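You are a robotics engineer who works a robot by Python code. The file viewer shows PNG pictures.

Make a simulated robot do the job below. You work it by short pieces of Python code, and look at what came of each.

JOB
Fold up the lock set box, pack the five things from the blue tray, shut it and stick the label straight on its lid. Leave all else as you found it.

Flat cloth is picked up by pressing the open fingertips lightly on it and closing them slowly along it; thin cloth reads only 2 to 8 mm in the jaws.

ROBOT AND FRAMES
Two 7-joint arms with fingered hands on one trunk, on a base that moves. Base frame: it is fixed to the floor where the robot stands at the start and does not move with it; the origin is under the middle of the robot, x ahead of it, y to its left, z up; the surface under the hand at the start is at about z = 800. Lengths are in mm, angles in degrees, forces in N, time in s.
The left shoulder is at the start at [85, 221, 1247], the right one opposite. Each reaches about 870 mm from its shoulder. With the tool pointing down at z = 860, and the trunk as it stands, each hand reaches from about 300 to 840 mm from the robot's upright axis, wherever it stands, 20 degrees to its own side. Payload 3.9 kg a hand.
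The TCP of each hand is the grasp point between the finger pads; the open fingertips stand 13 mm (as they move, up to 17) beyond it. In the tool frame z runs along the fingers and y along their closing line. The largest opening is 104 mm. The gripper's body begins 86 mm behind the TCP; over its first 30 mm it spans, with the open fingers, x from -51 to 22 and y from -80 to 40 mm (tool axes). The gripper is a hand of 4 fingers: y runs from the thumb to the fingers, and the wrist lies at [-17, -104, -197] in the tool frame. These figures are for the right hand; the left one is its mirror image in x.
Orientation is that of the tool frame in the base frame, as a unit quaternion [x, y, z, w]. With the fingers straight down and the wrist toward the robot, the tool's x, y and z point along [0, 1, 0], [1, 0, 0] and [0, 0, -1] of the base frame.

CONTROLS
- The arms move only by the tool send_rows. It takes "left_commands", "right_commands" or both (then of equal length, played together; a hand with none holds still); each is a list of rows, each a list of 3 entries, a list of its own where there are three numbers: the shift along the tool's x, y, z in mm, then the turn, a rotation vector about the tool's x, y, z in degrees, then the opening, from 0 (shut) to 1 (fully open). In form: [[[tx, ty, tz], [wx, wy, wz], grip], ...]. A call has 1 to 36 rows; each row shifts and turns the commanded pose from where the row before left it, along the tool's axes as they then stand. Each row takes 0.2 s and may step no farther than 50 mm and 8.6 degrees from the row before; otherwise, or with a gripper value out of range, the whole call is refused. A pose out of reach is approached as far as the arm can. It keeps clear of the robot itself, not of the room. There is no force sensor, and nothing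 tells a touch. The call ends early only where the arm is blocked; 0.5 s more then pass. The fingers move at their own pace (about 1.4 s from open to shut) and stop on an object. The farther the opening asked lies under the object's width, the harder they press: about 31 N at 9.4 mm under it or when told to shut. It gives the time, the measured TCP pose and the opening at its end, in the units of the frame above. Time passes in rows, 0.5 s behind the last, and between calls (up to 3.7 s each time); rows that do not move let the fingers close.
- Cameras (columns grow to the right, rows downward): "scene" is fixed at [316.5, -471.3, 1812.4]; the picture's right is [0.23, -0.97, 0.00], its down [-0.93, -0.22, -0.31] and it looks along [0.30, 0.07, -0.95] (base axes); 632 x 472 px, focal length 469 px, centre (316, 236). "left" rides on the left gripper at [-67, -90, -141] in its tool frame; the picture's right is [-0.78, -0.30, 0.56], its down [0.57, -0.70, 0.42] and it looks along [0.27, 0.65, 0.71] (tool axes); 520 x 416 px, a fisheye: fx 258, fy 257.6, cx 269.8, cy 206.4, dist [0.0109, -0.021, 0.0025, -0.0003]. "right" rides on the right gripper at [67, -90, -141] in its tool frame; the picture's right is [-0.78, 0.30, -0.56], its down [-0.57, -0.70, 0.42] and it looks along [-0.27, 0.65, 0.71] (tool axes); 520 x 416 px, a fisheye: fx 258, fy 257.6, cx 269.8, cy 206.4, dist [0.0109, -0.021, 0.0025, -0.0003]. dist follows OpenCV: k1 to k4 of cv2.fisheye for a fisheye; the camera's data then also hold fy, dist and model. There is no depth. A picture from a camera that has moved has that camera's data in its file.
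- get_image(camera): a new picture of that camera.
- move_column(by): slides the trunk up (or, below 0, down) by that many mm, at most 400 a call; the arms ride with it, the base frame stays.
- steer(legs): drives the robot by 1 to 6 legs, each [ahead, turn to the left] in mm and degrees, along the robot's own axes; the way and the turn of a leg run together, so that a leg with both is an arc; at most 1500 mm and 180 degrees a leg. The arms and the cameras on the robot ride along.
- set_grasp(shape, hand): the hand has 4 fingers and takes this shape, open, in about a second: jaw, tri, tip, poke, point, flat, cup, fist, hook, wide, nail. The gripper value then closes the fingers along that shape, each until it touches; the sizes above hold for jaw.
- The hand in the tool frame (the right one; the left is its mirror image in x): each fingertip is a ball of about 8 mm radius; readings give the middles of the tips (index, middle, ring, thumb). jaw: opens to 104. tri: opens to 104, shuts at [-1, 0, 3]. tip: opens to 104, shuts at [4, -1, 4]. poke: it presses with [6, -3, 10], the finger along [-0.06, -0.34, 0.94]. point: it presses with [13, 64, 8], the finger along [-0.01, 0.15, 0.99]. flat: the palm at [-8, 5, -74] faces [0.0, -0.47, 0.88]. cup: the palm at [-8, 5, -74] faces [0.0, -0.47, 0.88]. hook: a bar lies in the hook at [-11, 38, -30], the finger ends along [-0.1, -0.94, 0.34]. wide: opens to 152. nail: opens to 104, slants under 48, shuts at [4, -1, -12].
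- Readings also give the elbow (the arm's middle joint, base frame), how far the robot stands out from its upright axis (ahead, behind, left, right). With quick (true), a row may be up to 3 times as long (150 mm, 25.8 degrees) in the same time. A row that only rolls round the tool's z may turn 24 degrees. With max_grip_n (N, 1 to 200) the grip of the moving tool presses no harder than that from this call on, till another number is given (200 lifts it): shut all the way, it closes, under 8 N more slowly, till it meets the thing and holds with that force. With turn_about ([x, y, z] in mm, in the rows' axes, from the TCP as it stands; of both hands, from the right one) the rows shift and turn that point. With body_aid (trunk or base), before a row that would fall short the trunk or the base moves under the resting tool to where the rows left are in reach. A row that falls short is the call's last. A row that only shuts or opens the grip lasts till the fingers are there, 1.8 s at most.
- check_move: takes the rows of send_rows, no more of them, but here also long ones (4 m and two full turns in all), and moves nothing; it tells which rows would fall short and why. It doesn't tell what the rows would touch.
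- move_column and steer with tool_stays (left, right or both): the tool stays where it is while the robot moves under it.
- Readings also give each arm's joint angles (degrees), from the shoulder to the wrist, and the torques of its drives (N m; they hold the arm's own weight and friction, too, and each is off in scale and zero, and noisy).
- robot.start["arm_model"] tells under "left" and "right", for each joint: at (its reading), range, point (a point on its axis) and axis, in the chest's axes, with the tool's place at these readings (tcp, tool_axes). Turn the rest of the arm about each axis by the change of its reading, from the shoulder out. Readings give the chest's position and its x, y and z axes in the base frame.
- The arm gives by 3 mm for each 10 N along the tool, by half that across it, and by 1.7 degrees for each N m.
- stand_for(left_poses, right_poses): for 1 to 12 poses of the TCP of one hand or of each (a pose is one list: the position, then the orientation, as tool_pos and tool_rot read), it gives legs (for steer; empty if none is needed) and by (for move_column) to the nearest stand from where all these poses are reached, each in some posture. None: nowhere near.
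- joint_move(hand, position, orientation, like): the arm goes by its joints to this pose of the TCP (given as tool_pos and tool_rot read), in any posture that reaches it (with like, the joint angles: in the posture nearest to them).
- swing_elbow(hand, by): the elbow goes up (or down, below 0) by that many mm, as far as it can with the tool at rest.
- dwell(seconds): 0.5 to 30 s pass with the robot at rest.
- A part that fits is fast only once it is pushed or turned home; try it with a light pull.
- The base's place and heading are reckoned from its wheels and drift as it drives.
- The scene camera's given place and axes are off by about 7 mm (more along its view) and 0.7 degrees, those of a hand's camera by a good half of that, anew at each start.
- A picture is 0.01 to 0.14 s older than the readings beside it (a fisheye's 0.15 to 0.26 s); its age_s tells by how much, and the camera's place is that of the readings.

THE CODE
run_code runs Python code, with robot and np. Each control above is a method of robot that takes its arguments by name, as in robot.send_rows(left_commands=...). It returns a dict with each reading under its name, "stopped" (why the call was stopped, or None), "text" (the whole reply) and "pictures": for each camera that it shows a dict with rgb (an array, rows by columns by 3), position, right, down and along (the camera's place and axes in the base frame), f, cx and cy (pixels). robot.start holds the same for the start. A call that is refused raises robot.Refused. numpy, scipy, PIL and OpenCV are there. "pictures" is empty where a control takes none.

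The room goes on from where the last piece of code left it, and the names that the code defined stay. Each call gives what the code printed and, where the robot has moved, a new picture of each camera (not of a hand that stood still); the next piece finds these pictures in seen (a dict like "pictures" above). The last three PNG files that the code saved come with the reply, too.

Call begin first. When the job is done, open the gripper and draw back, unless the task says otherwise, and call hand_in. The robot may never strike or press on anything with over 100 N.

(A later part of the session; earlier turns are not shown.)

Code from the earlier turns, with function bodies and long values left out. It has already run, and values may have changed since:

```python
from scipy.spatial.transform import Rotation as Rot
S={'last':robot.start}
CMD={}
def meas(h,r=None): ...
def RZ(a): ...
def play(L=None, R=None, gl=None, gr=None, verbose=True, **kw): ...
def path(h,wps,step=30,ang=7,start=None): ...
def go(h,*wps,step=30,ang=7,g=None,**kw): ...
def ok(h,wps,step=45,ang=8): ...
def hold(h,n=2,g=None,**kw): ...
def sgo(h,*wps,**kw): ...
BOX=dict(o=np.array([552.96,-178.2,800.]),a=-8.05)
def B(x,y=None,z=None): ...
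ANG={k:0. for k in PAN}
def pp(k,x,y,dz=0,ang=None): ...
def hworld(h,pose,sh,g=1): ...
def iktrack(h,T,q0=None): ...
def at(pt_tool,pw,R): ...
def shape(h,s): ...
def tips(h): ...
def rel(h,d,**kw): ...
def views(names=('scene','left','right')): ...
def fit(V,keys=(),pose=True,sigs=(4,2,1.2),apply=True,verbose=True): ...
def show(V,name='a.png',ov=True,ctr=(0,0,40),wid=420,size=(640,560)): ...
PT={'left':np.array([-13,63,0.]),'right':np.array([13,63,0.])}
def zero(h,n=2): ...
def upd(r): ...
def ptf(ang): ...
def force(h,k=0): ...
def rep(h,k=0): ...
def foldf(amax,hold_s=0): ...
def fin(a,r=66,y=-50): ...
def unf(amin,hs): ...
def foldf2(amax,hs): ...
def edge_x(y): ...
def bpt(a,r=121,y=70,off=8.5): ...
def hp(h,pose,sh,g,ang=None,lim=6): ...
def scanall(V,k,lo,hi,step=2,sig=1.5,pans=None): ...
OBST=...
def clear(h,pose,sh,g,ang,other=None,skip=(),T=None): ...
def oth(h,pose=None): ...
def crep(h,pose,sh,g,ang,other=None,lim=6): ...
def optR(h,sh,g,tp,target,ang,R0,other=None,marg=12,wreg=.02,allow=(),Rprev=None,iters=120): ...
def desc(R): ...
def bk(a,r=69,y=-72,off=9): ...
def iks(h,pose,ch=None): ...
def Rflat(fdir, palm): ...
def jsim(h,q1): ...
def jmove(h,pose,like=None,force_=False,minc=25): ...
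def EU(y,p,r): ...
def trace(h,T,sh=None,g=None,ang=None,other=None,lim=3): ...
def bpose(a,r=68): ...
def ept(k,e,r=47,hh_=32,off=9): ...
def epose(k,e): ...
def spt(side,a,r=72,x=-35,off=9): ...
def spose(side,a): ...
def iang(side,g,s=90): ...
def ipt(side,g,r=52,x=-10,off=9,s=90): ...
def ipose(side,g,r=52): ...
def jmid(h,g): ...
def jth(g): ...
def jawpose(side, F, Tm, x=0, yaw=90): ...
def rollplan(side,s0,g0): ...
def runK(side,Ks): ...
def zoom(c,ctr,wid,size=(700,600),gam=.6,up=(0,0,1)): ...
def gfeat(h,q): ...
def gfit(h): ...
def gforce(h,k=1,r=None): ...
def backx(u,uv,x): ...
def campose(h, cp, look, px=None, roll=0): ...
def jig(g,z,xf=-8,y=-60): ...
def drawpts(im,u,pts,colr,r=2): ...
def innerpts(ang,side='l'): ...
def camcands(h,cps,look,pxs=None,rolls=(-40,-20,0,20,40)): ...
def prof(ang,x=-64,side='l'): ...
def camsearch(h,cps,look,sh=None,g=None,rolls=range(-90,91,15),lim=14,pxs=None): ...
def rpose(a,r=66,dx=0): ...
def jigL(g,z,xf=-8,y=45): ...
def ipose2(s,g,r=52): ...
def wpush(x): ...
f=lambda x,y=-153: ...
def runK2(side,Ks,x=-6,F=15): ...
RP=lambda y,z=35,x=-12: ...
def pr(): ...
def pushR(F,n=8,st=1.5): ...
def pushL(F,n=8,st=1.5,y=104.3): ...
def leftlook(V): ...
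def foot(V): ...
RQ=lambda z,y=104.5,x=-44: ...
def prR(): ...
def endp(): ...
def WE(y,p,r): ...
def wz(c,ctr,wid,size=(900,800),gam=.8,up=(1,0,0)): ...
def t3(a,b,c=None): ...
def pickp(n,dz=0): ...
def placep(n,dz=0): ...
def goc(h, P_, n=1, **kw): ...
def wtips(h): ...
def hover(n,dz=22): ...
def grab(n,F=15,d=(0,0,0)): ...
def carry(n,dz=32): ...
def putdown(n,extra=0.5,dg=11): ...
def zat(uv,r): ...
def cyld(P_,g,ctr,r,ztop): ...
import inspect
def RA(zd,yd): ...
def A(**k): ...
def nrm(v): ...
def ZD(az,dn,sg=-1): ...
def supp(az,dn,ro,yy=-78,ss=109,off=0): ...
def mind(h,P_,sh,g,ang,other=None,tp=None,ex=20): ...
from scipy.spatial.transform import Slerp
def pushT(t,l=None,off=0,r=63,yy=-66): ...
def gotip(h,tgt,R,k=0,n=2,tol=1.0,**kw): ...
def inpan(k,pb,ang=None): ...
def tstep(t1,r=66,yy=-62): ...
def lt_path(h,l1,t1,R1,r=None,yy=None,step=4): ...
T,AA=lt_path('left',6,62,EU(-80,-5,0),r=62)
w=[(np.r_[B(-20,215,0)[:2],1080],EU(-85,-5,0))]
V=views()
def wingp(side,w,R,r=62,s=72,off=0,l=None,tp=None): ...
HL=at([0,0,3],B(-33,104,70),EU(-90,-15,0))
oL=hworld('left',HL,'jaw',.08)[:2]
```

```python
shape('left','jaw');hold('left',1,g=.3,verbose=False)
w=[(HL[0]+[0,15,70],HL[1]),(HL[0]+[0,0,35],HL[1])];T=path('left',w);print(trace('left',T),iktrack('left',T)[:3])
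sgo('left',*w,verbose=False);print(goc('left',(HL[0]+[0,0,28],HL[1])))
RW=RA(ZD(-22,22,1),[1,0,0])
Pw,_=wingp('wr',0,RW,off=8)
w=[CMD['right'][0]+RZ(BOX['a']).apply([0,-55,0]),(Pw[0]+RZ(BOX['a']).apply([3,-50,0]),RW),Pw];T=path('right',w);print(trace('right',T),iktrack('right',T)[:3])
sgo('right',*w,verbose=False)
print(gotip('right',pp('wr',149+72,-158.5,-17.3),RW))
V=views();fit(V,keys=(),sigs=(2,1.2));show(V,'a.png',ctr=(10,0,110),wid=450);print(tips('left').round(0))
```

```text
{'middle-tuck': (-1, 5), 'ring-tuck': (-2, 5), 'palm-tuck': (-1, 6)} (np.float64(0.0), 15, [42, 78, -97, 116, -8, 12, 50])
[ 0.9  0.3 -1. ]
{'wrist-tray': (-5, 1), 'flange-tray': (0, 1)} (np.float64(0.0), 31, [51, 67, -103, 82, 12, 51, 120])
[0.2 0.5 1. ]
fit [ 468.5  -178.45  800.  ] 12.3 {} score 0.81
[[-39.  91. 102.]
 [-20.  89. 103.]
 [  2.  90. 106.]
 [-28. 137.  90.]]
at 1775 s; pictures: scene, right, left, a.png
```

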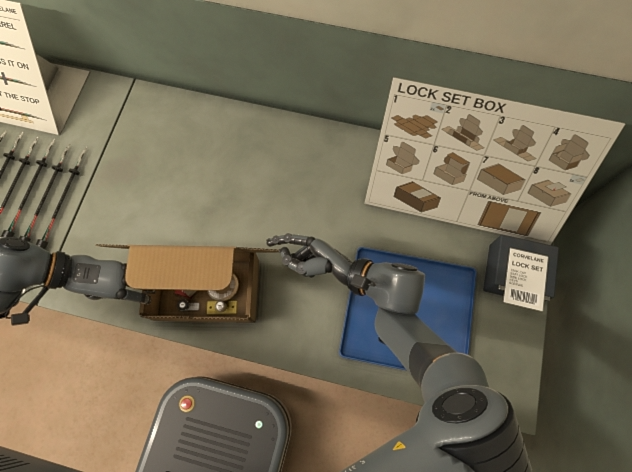

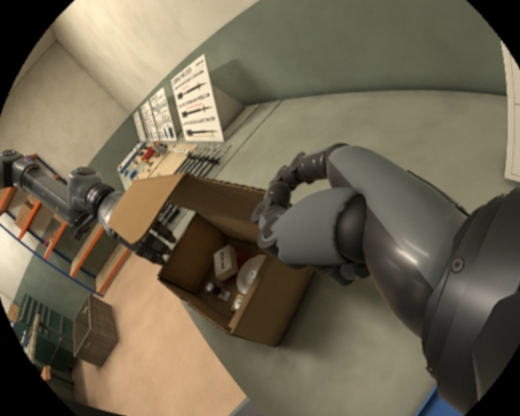

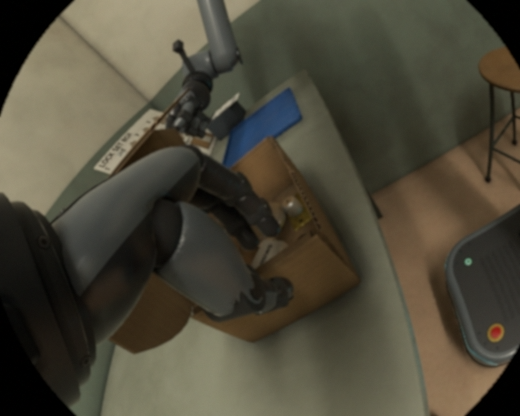

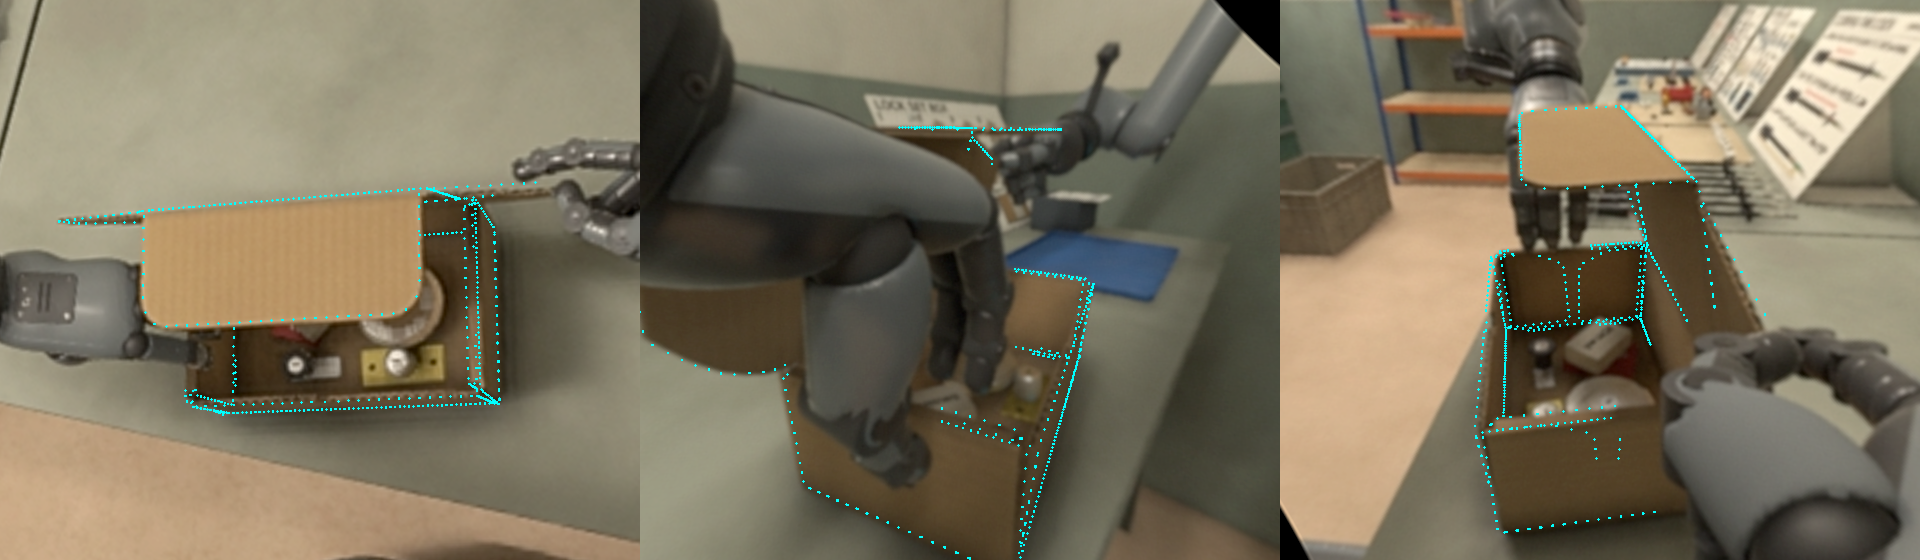

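```python
fit(V,keys=('wr','lid'),sigs=(2,1.2))
HL=at([0,0,3],B(-33,104.2,70),EU(-90,-27,0));print(crep('left',HL,'jaw',.25,ANG,lim=12),crep('left',(HL[0]+[0,0,28],HL[1]),'jaw',.25,ANG,lim=12),crep('left',HL,'jaw',.08,ANG,lim=12))
print(tips('right').round(0),inpan('wr',tips('right')[0]),inpan('wr',tips('right')[3]))
```

```text
fit [ 468.5 -178.5  800. ] 12.36 {'wr': 4.0, 'lid': 14.1} score 0.81
['index-efl:7', 'middle-efl:8', 'ring-efl:10', 'thumb-efl:11', 'ring-ebl:12', 'thumb-sl:5', 'index-pl:5', 'middle-pl:7', 'ring-pl:5', 'index-il:5', 'middle-il:6', 'ring-il:4'] ['thumb-efl:11', 'thumb-sl:5', 'thumb-pl:5'] ['index-efl:-1', 'middle-efl:-0', 'ring-efl:2', 'thumb-efl:2', 'ring-ebl:5', 'index-sl:3', 'middle-sl:6', 'ring-sl:4', 'thumb-sl:-3', 'index-pl:-4', 'middle-pl:-1', 'ring-pl:-3', 'thumb-pl:11', 'index-il:-4', 'middle-il:-2', 'ring-il:-4', 'thumb-il:5']
[[  63. -152.  159.]
 [  15. -230.  169.]
 [  14. -242.  152.]
 [  41. -181.  179.]] [ 223.5 -151.1  -14.6] [ 247.7 -181.2    0.6]
at 1775 s; pictures: none, as the robot has not moved
```

```python
HL=at([0,0,3],B(-33,104.2,71),EU(-90,-22,0));print(crep('left',HL,'jaw',.3,ANG,lim=8))
print(gotip('right',pp('wr',149+72,-159.5,-14,A(wr=0)),RW))
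print(goc('left',(HL[0]+[0,0,28],HL[1])))
go('left',(HL[0]+S['off'],HL[1]),step=10,verbose=False);hold('left',1,verbose=False);print(tips('left').round(0))
hold('left',1,g=.12,max_grip_n=14,verbose=False);hold('left',1,g=0,verbose=False);hold('left',2,verbose=False);print(tips('left').round(0))
zero('left',2);rel('left',[0,0,-1.5],verbose=False);print(force('left',1).round(1));rel('left',[0,0,-1.5],verbose=False);print(force('left',1).round(1),tips('left').round(0))
ANG['wr']=0
V=views();fit(V,keys=('lid','wr'),sigs=(2,1.2));show(V,'a.png',ctr=(10,0,110),wid=450)
```

```text
['ring-pl:8', 'ring-il:8']
[ 2.5 -1.  -0.3]
[ 0.7 -0.3  0.3]
[[-42.  82.  80.]
 [-22.  81.  81.]
 [ -0.  83.  84.]
 [-32. 127.  62.]]
[[-41.  95.  77.]
 [-21.  93.  76.]
 [ -2.  94.  80.]
 [-32. 116.  70.]]
[-0.2  1.2  2.3]
[ 0.5 -1.2  3.3] [[-41.  94.  76.]
 [-21.  94.  75.]
 [ -2.  94.  80.]
 [-33. 115.  69.]]
fit [ 468.85 -181.5   800.  ] 12.5 {'lid': 14.2, 'wr': 3.9} score 0.81
at 1785 s; pictures: scene, right, left, a.png
```

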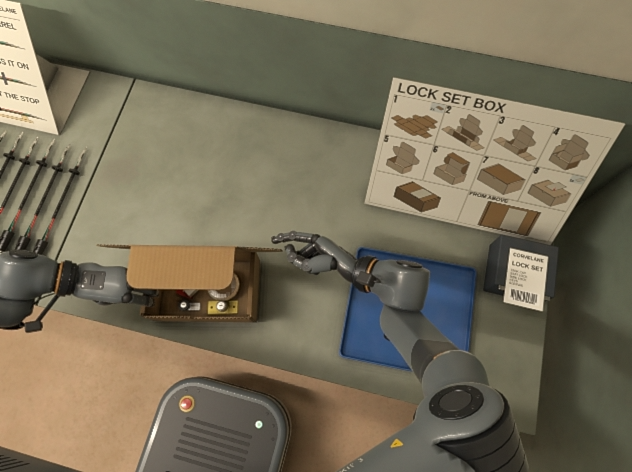

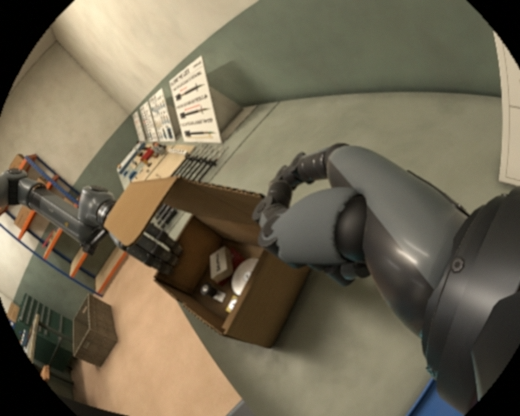

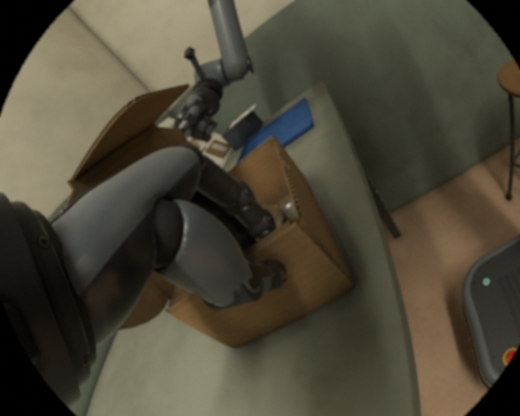

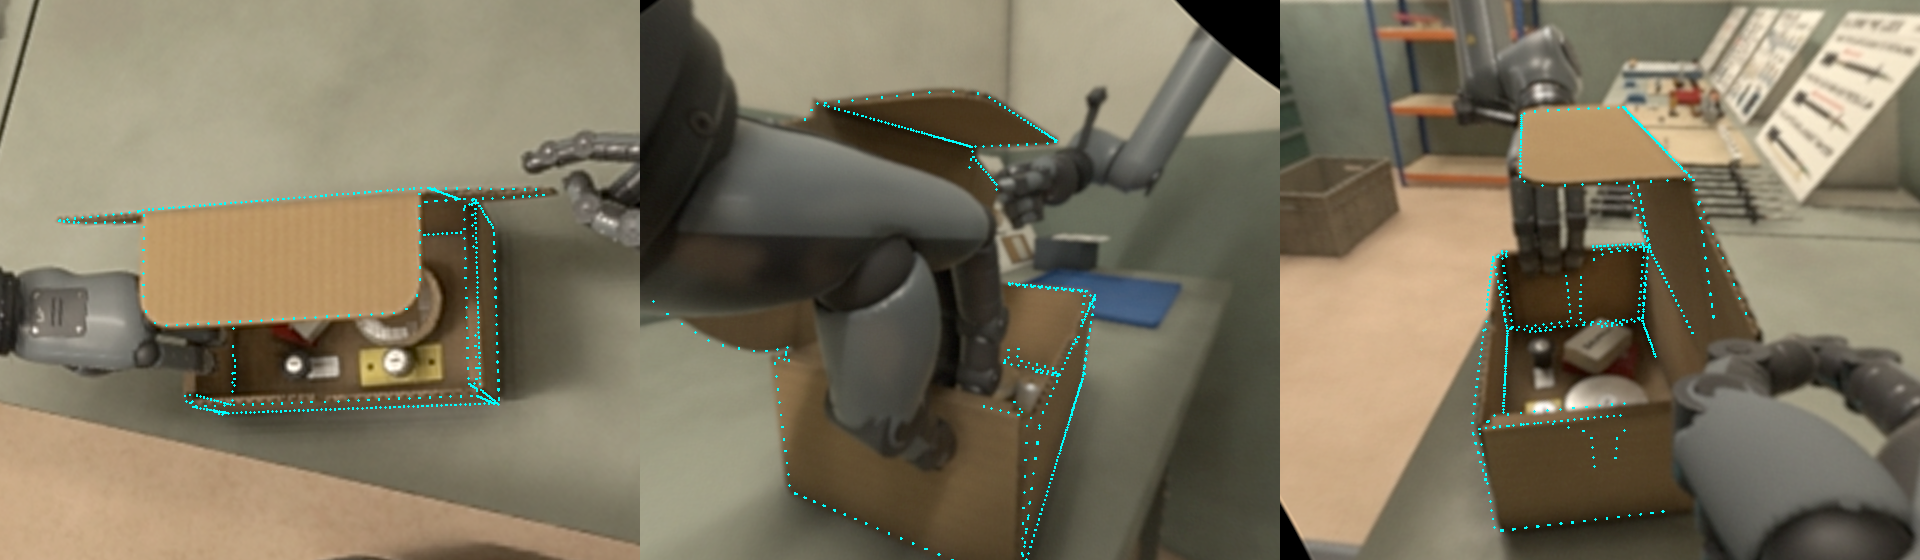

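```python
rel('left',[0,0,-2],verbose=False);print(force('left',1).round(1))
def wfold(side,w1,R1,r=60,s=72,l1=None,step=5,first=False):
    h='right' if side=='wr' else 'left';sg=-1 if side=='wr' else 1
    off=CMD[h][0]-meas(h)[0];tp=np.array(S['last'][h+'_fingertips'][0]);w0=ANG[side];l0=ANG['lid'];l1=l0 if l1 is None else l1
    q0=inpan(side,tips(h)[0]);q1=np.array([149+s,sg*(96.5+r),-9.3]);n=max(2,int(abs(w1-w0)/step));sl=Slerp([0,1],Rot.concatenate([CMD[h][1],R1]));T=[];AA=[]
    for i in range(1,n+1):
        f_=i/n;g_=min(1,i/3);a=A(**{side:w0+(w1-w0)*f_,'lid':l0+(l1-l0)*f_});P_=at(tp,B(pp(side,*(q0*(1-g_)+q1*g_),a)),sl(f_));T.append((P_[0]+off,P_[1]));AA.append(a)
    ot=oth(h);m=min(mind(h,t,'point',1,a,ot,PT[h]) for t,a in zip(T[2:] or T,AA[2:] or AA));ik_=iktrack(h,T);print(m,ik_[:3])
    if m[0]<0 or ik_[0]>1: print('NOT MOVED');return
    T=path(h,T);play(**{'L' if h=='left' else 'R':T},verbose=False);ANG[side]=w1;ANG['lid']=l1
def wlook(side,keys=None):
    h='right' if side=='wr' else 'left'
    V=views();fit(V,keys=keys or ('lid',side),sigs=(2.5,1.5,1.2));print('tip on wing',inpan(side,tips(h)[0]));show(V,'a.png',ctr=(10,0,120),wid=420);S['V']=V
wfold('wr',70,RW,r=62);wlook('wr')
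```

```text
[2.  0.1 7.4]
(9.3, 'wr', 'thumb') (np.float64(0.0), 27, [44, 72, -100, 94, 10, 44, 114])
fit [ 464.04 -183.19  800.  ] 9.47 {'lid': 16.7, 'wr': 62.7} score 0.82
tip on wing [ 218.3 -144.4  -13. ]
at 1789 s; pictures: scene, right, a.png
```

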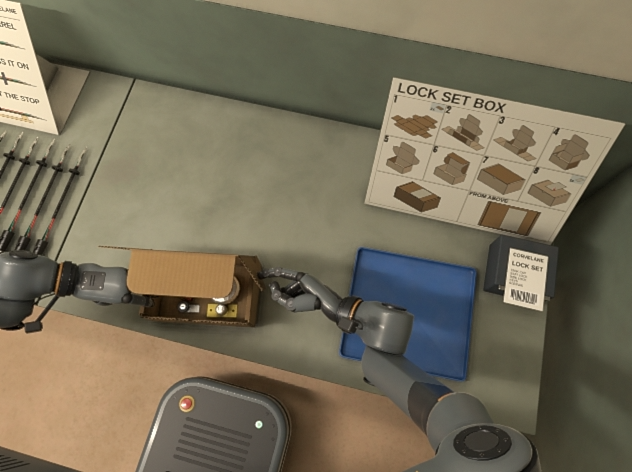

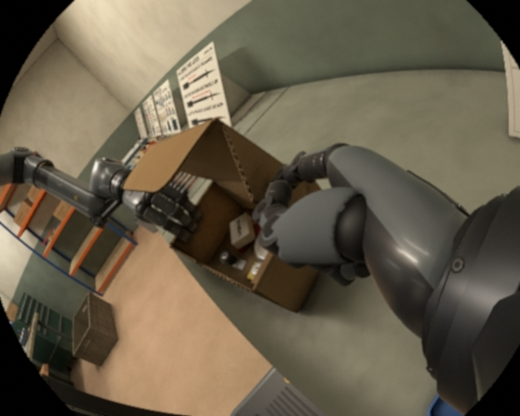

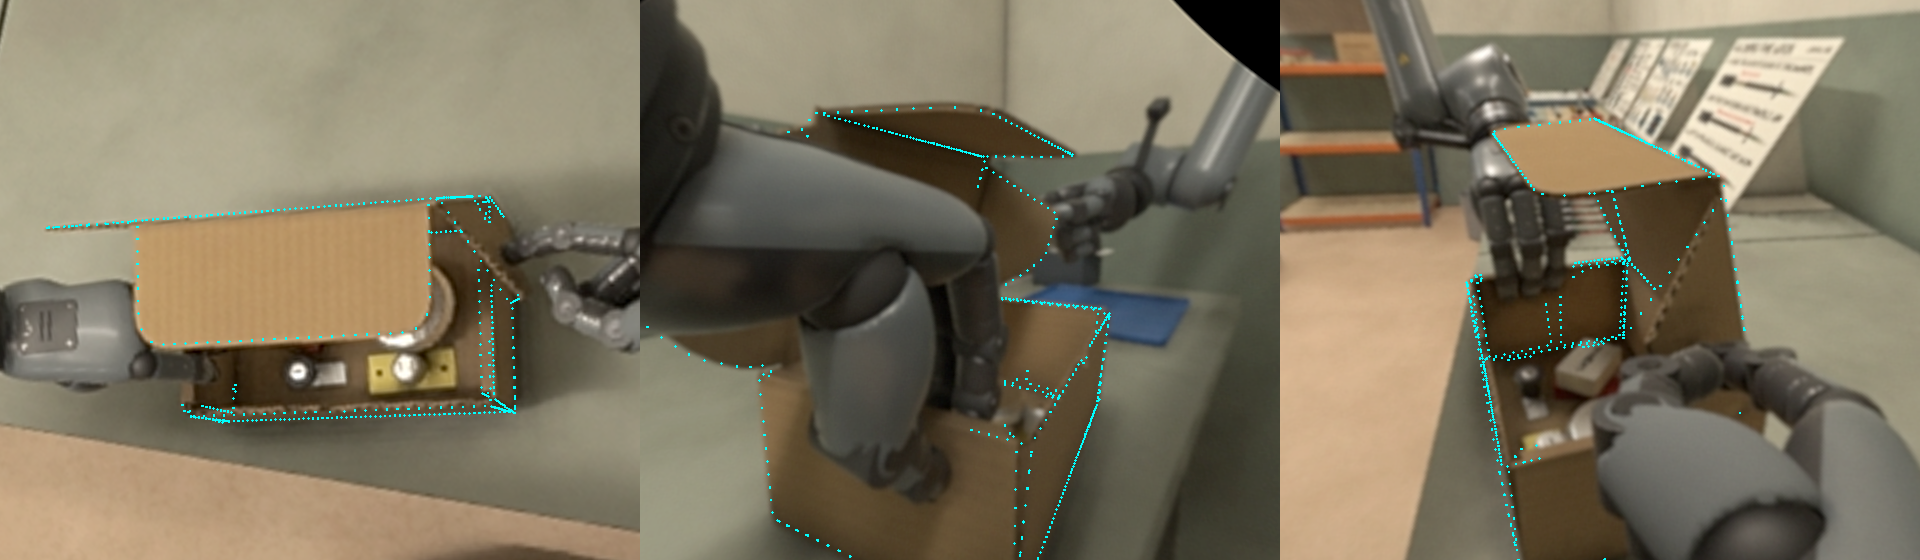

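```python
RW2=RA(ZD(-14,20,1),[1,0,0])
wfold('wr',118,RW2,r=54,s=70,l1=14);wlook('wr')
```

```text
(11.4, 'wr', 'index') (np.float64(0.0), 29, [35, 72, -94, 107, 25, 31, 97])
fit [ 463.06 -183.2   800.  ] 9.35 {'lid': 12.3, 'wr': 118.6} score 0.82
tip on wing [ 218.8 -154.    -7.7]
at 1791 s; pictures: scene, right, a.png
```

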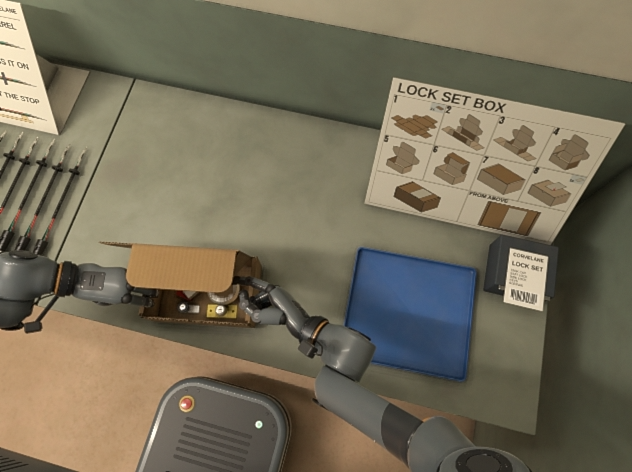

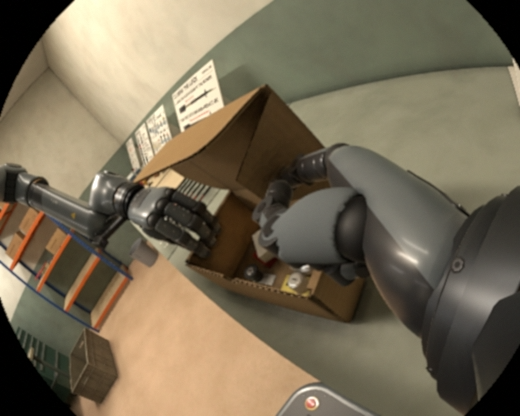

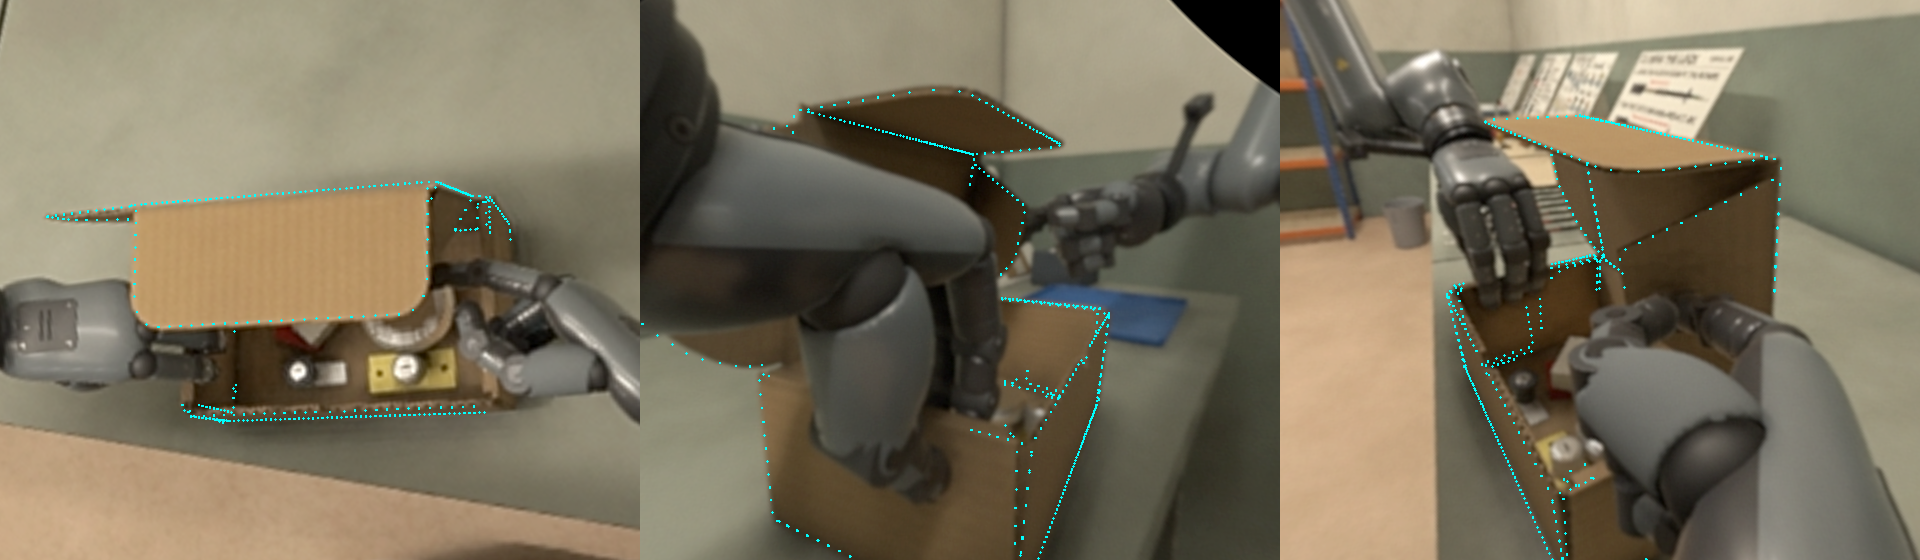

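```python
upd(robot.dwell(seconds=18))
wfold('wr',72,RW2,r=56,s=70,l1=14)
V=views();scanall(V,'wr',70,110,1,pans=['wr']);wlook('wr')
```

```text
(16.5, 'wr', 'index') (np.float64(0.0), 36, [40, 74, -101, 102, 26, 40, 98])
scan wr [(0.61, 98), (0.61, 91), (0.61, 90), (0.61, 97)]
fit [ 463.63 -184.01  800.  ] 9.32 {'lid': 10.8, 'wr': 94.7} score 0.81
tip on wing [ 216.2 -148.7  -28.4]
at 1811 s; pictures: scene, right, a.png
```

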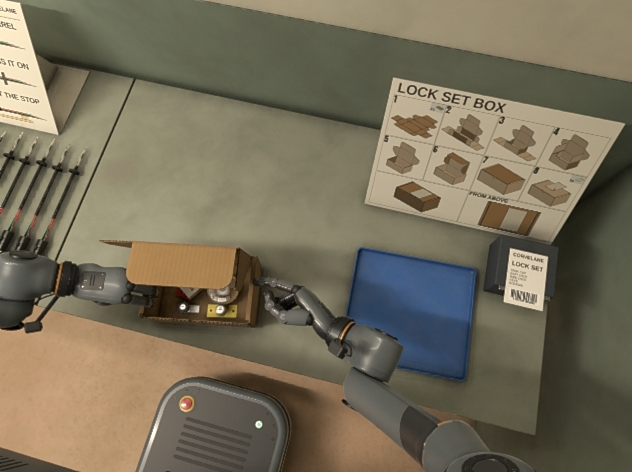

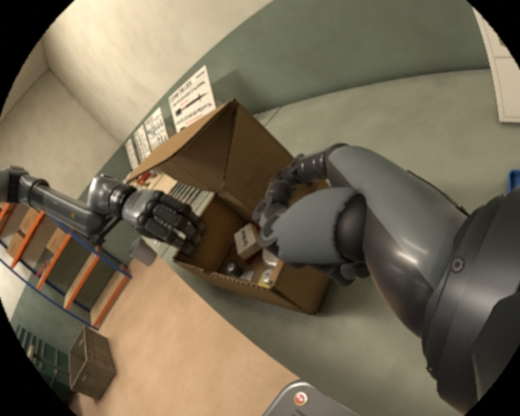

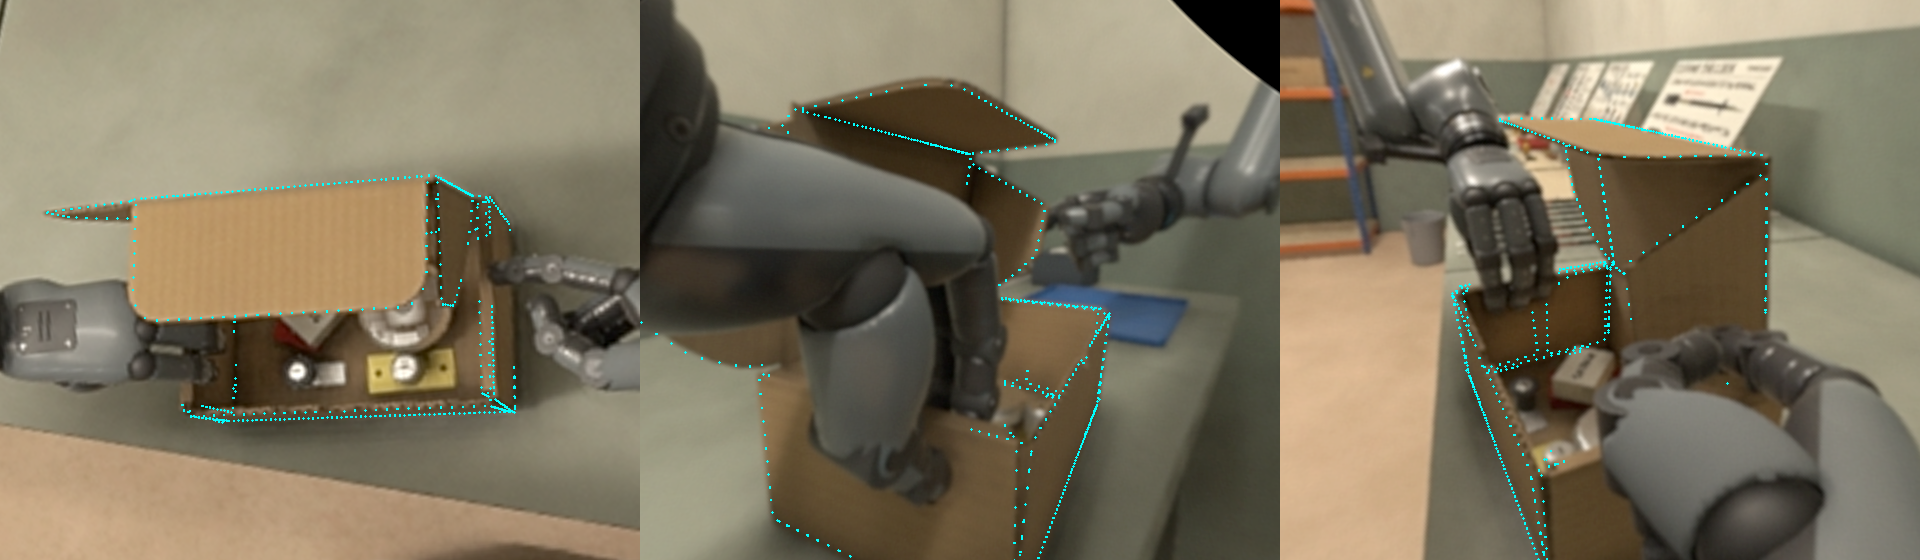

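```python
def cgo(h,*w,lim=1,ign=(),**kw):
    T=path(h,w);tr_=trace(h,T[1:] or T);bad={k:v for k,v in tr_.items() if v[0]<lim and not any(i in k for i in ign)}
    if bad: print('BLOCKED BY CHECK',bad);raise RuntimeError('check')
    r=sgo(h,*w,verbose=False,**kw)
    if r is None: raise RuntimeError('reach')
    return r
def bv(d): return RZ(BOX['a']).apply(d)
OBST['tray']=([395,-745,780],[655,-468,825])
cgo('right',CMD['right'][0]+bv([-10,-75,20]))
rel('left',[0,0,5],verbose=False);hold('left',1,g=.27,max_grip_n=20,verbose=False);hold('left',1,verbose=False)
rel('left',[0,6,32],step=10,verbose=False)
cgo('left',CMD['left'][0]+bv([-25,95,35]))
shape('left','point');shape('right','jaw');shape('right','tri');hold('right',1,g=.3,verbose=False)
V=views();fit(V,keys=('lid','wr','wl','tuck'),sigs=(2,1.2));show(V,'a.png',ctr=(10,0,120),wid=420)
HR=at([0,0,3],B(-43,-104.2,71),EU(90,-25,0));print(iks('right',HR)[:1],crep('right',HR,'tri',.27,ANG,lim=9),crep('right',(HR[0]+[0,0,26],HR[1]),'tri',.27,ANG,lim=9))
LW=RA(ZD(-22,22,-1),[1,0,0]);Pw,_=wingp('wl',0,LW,off=8);print(iks('left',Pw)[:1])
```

```text
fit [ 465.68 -184.31  800.  ] 8.8 {'lid': 11.6, 'wr': 96.2, 'wl': 3.9, 'tuck': 78.2} score 0.84
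[(62, [27, 57, -70, 82, -38, 53, 61], [232.0, -623.0, 1186.0])] ['palm-wr:9', 'middle-wr:7', 'ring-wr:-1', 'thumb-sr:8', 'index-pr:4', 'middle-pr:6', 'index-ir:4', 'middle-ir:6'] ['palm-wr:9', 'middle-wr:2', 'ring-wr:-2', 'thumb-sr:8', 'thumb-pr:8']
[(41, [-4, 74, -48, 103, -5, 31, 125], [134.0, 314.0, 1233.0])]
at 1823 s; pictures: scene, right, left, a.png
```

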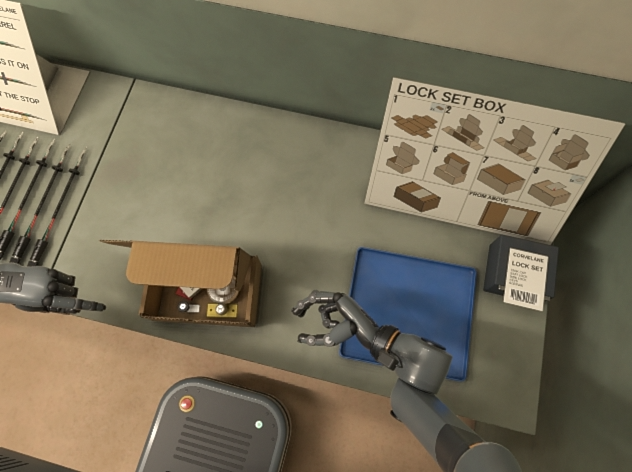

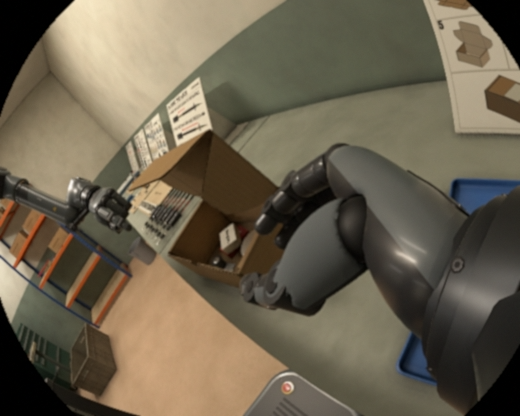

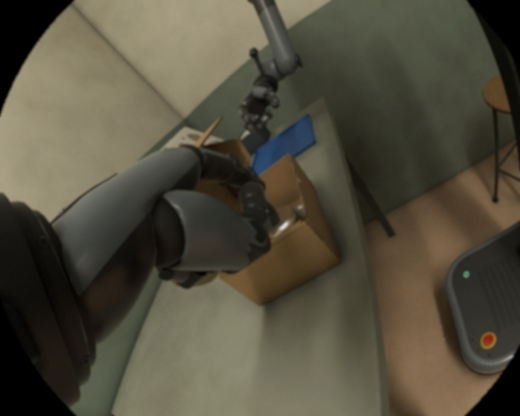

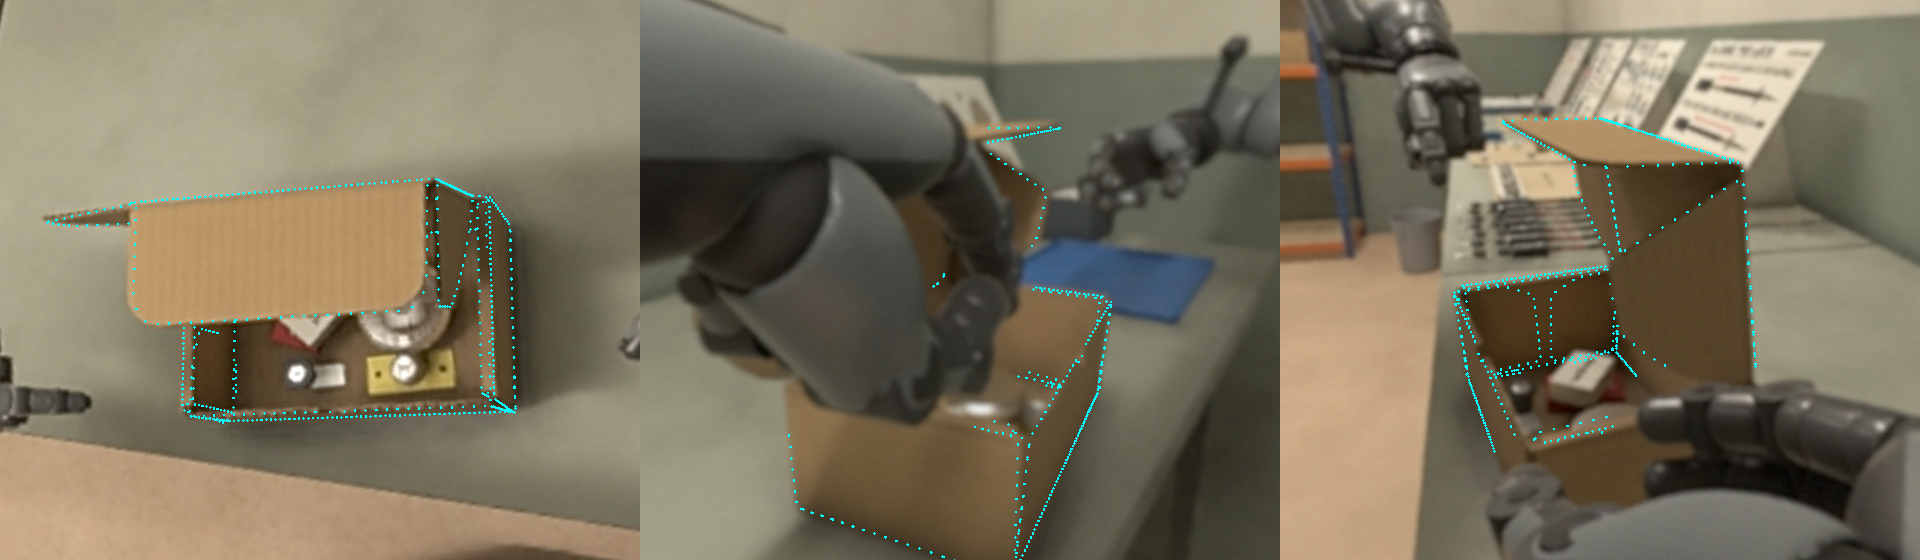

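```python
HR=at([0,0,3],B(-41,-104.2,71),EU(90,-25,-13));print(iks('right',HR)[:1],crep('right',HR,'tri',.27,ANG,lim=9),crep('right',(HR[0]+[0,0,26],HR[1]),'tri',.27,ANG,lim=9))
hold('right',1,g=.27,verbose=False)
cgo('right',(HR[0]+bv([-15,-70,60]),HR[1]),(HR[0]+bv([-4,-8,30]),HR[1]));print(goc('right',(HR[0]+[0,0,24],HR[1])))
go('right',(HR[0]+S['off'],HR[1]),step=10,verbose=False);hold('right',1,verbose=False);print(tips('right').round(0))
hold('right',1,g=.12,max_grip_n=16,verbose=False);hold('right',1,g=0,verbose=False);hold('right',2,verbose=False);print(tips('right').round(0))
zero('right',2)
for i in range(4):
    rel('right',[0,0,-1.6],verbose=False);F_=force('right',1);print(F_.round(1))
    if F_[2]>8: break
V=views();fit(V,keys=('lid','wr'),sigs=(2,1.2))
ANG['wl']=1
Pw,_=wingp('wl',0,LW,off=7,r=64)
cgo('left',(Pw[0]+bv([-60,70,0]),LW),(Pw[0]+bv([3,55,0]),LW),(Pw[0]+bv([0,6,0]),LW))
print(gotip('left',pp('wl',149+72,160.5,-15,A(wl=0)),LW))
wlook('wl')
```

```text
[(55, [16, 59, -61, 89, -39, 44, 50], [187.0, -634.0, 1177.0])] ['ring-wr:2', 'thumb-sr:8', 'index-pr:5', 'middle-pr:5', 'index-ir:5', 'middle-ir:5'] ['ring-wr:1', 'thumb-sr:8', 'thumb-pr:8']
[0.6 0.5 1.1]
[[ -48.  -85.   78.]
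 [ -29.  -87.   82.]
 [ -24. -140.  125.]
 [ -40. -127.   61.]]
[[ -48.  -94.   75.]
 [ -29.  -93.   80.]
 [ -26. -140.  136.]
 [ -40. -116.   71.]]
[-1.1  0.5  0.8]
[-2.7 -0.2  5.5]
[-3.7 -3.   9.5]
fit [ 466.13 -184.41  800.  ] 9.25 {'lid': 11.5, 'wr': 96.2} score 0.82
[1.3 1.3 0.6]
fit [ 465.48 -184.86  800.  ] 9.97 {'lid': 11.0, 'wl': -1.6} score 0.77
tip on wing [221.1 161.6 -16.7]
at 1841 s; pictures: scene, right, left, a.png
```

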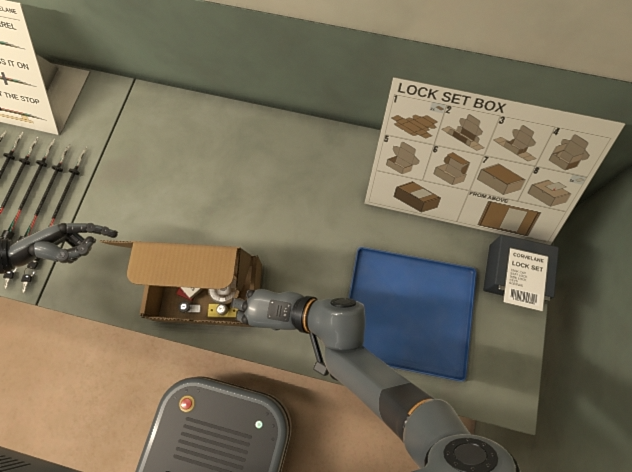

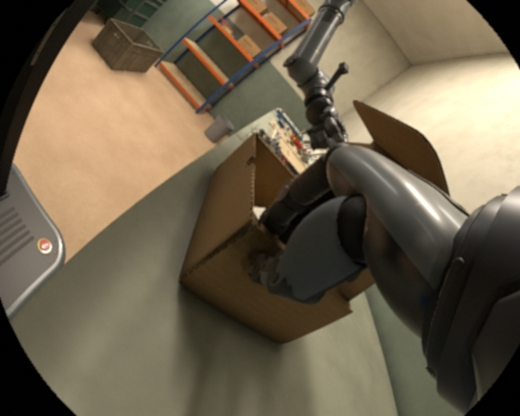

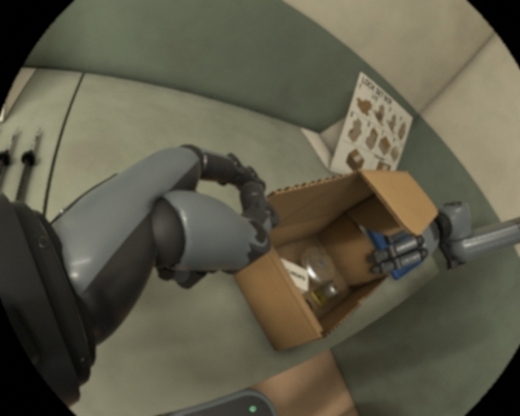

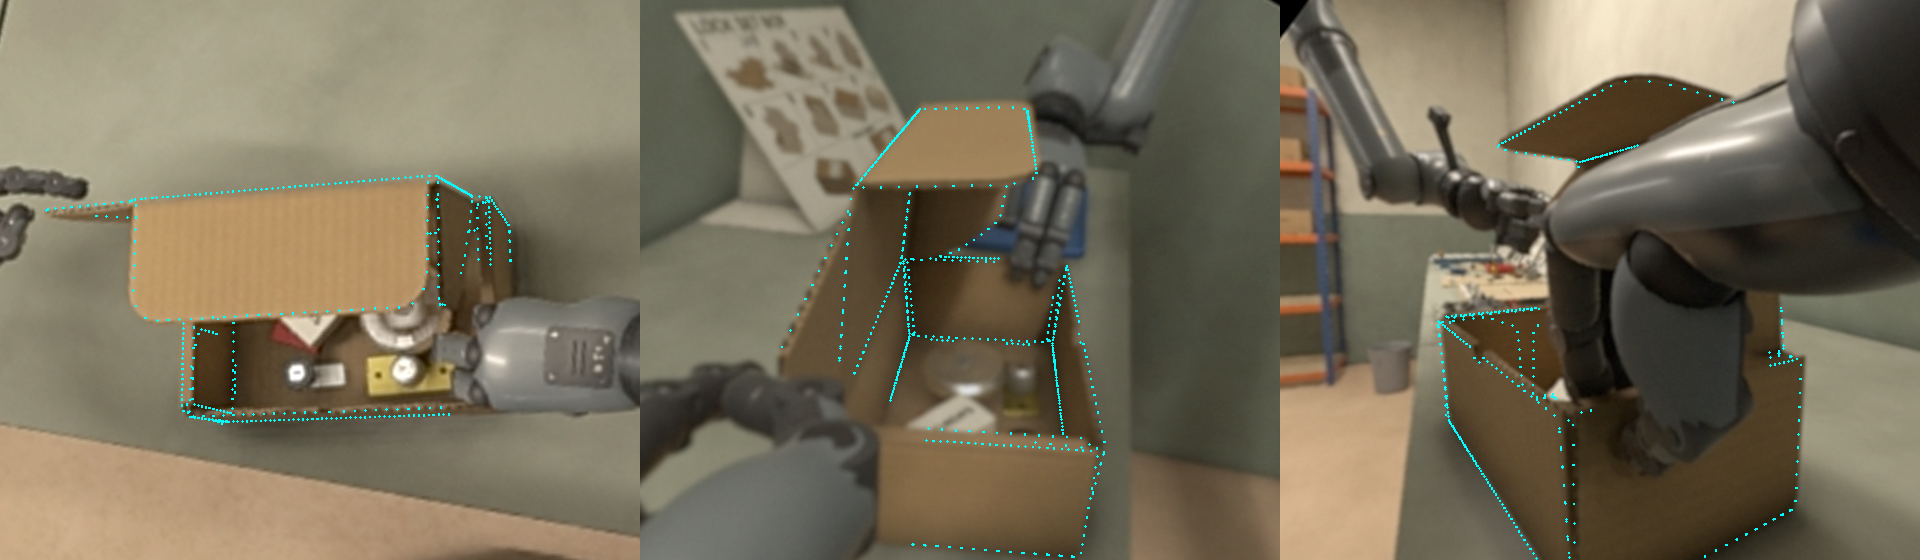

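```python
wfold('wl',68,LW,r=64,s=72,l1=12);ANG['wl']=62;wlook('wl')
```

```text
(9.0, 'wl', 'index') (np.float64(0.0), 20, [9, 85, -74, 124, 43, 22, 77])
fit [ 461.23 -185.99  800.  ] 12.66 {'lid': 17.9, 'wl': 59.5} score 0.83
tip on wing [222.2 145.5 -11.6]
at 1844 s; pictures: scene, left, a.png
```

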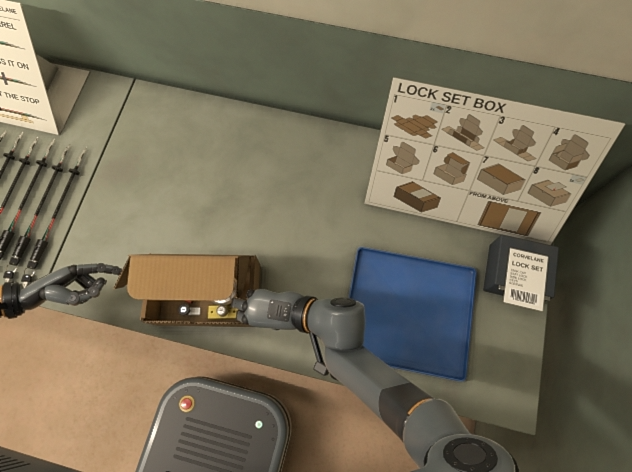

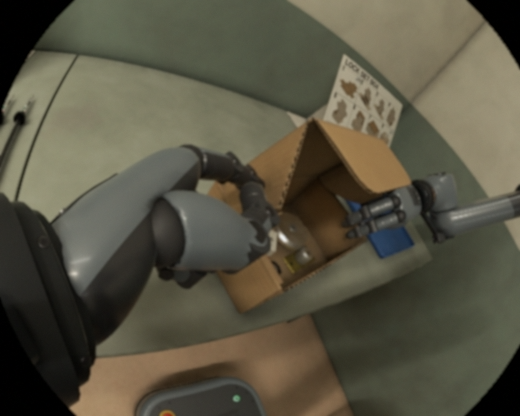

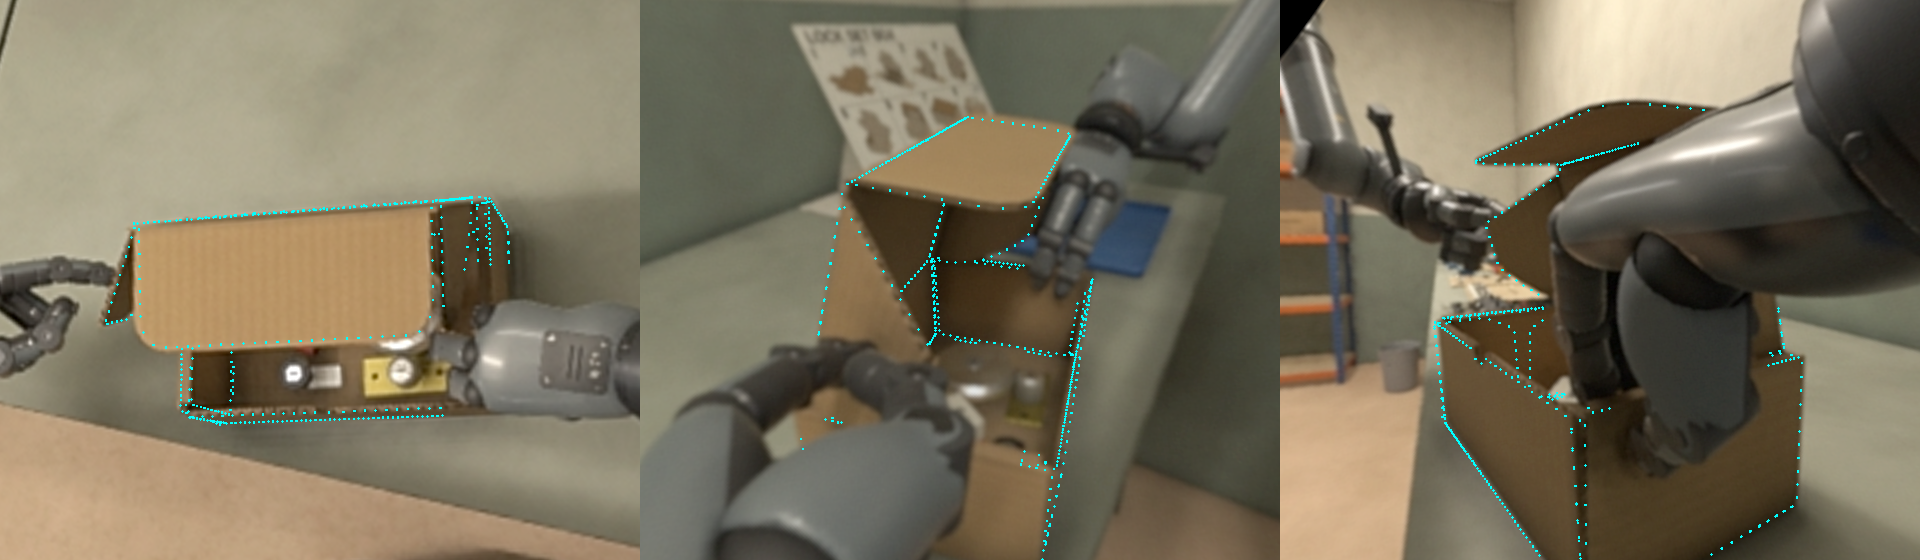

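```python
LW2=RA(ZD(-10,18,-1),[1,0,0])
wfold('wl',116,LW2,r=55,s=71,l1=13);wlook('wl')
if ANG['wl']>108:
    upd(robot.dwell(seconds=14))
    wfold('wl',72,LW2,r=56,s=70,l1=12)
    V=views();ANG['wl']=91;wlook('wl',keys=('lid','wl','wr'))
```

```text
(15.3, 'wl', 'index') (np.float64(0.0), 14, [-14, 66, -50, 130, 87, 13, 24])
fit [ 461.85 -184.59  800.  ] 12.74 {'lid': 14.2, 'wl': 128.3} score 0.79
tip on wing [224.3 154.4 -18.4]
(17.7, 'wl', 'index') (np.float64(0.0), 13, [-4, 78, -64, 129, 74, 26, 43])
fit [ 461.23 -185.12  800.  ] 12.03 {'lid': 10.8, 'wl': 98.6, 'wr': 95.4} score 0.81
tip on wing [217.1 141.5 -34. ]
at 1864 s; pictures: scene, left, a.png
```

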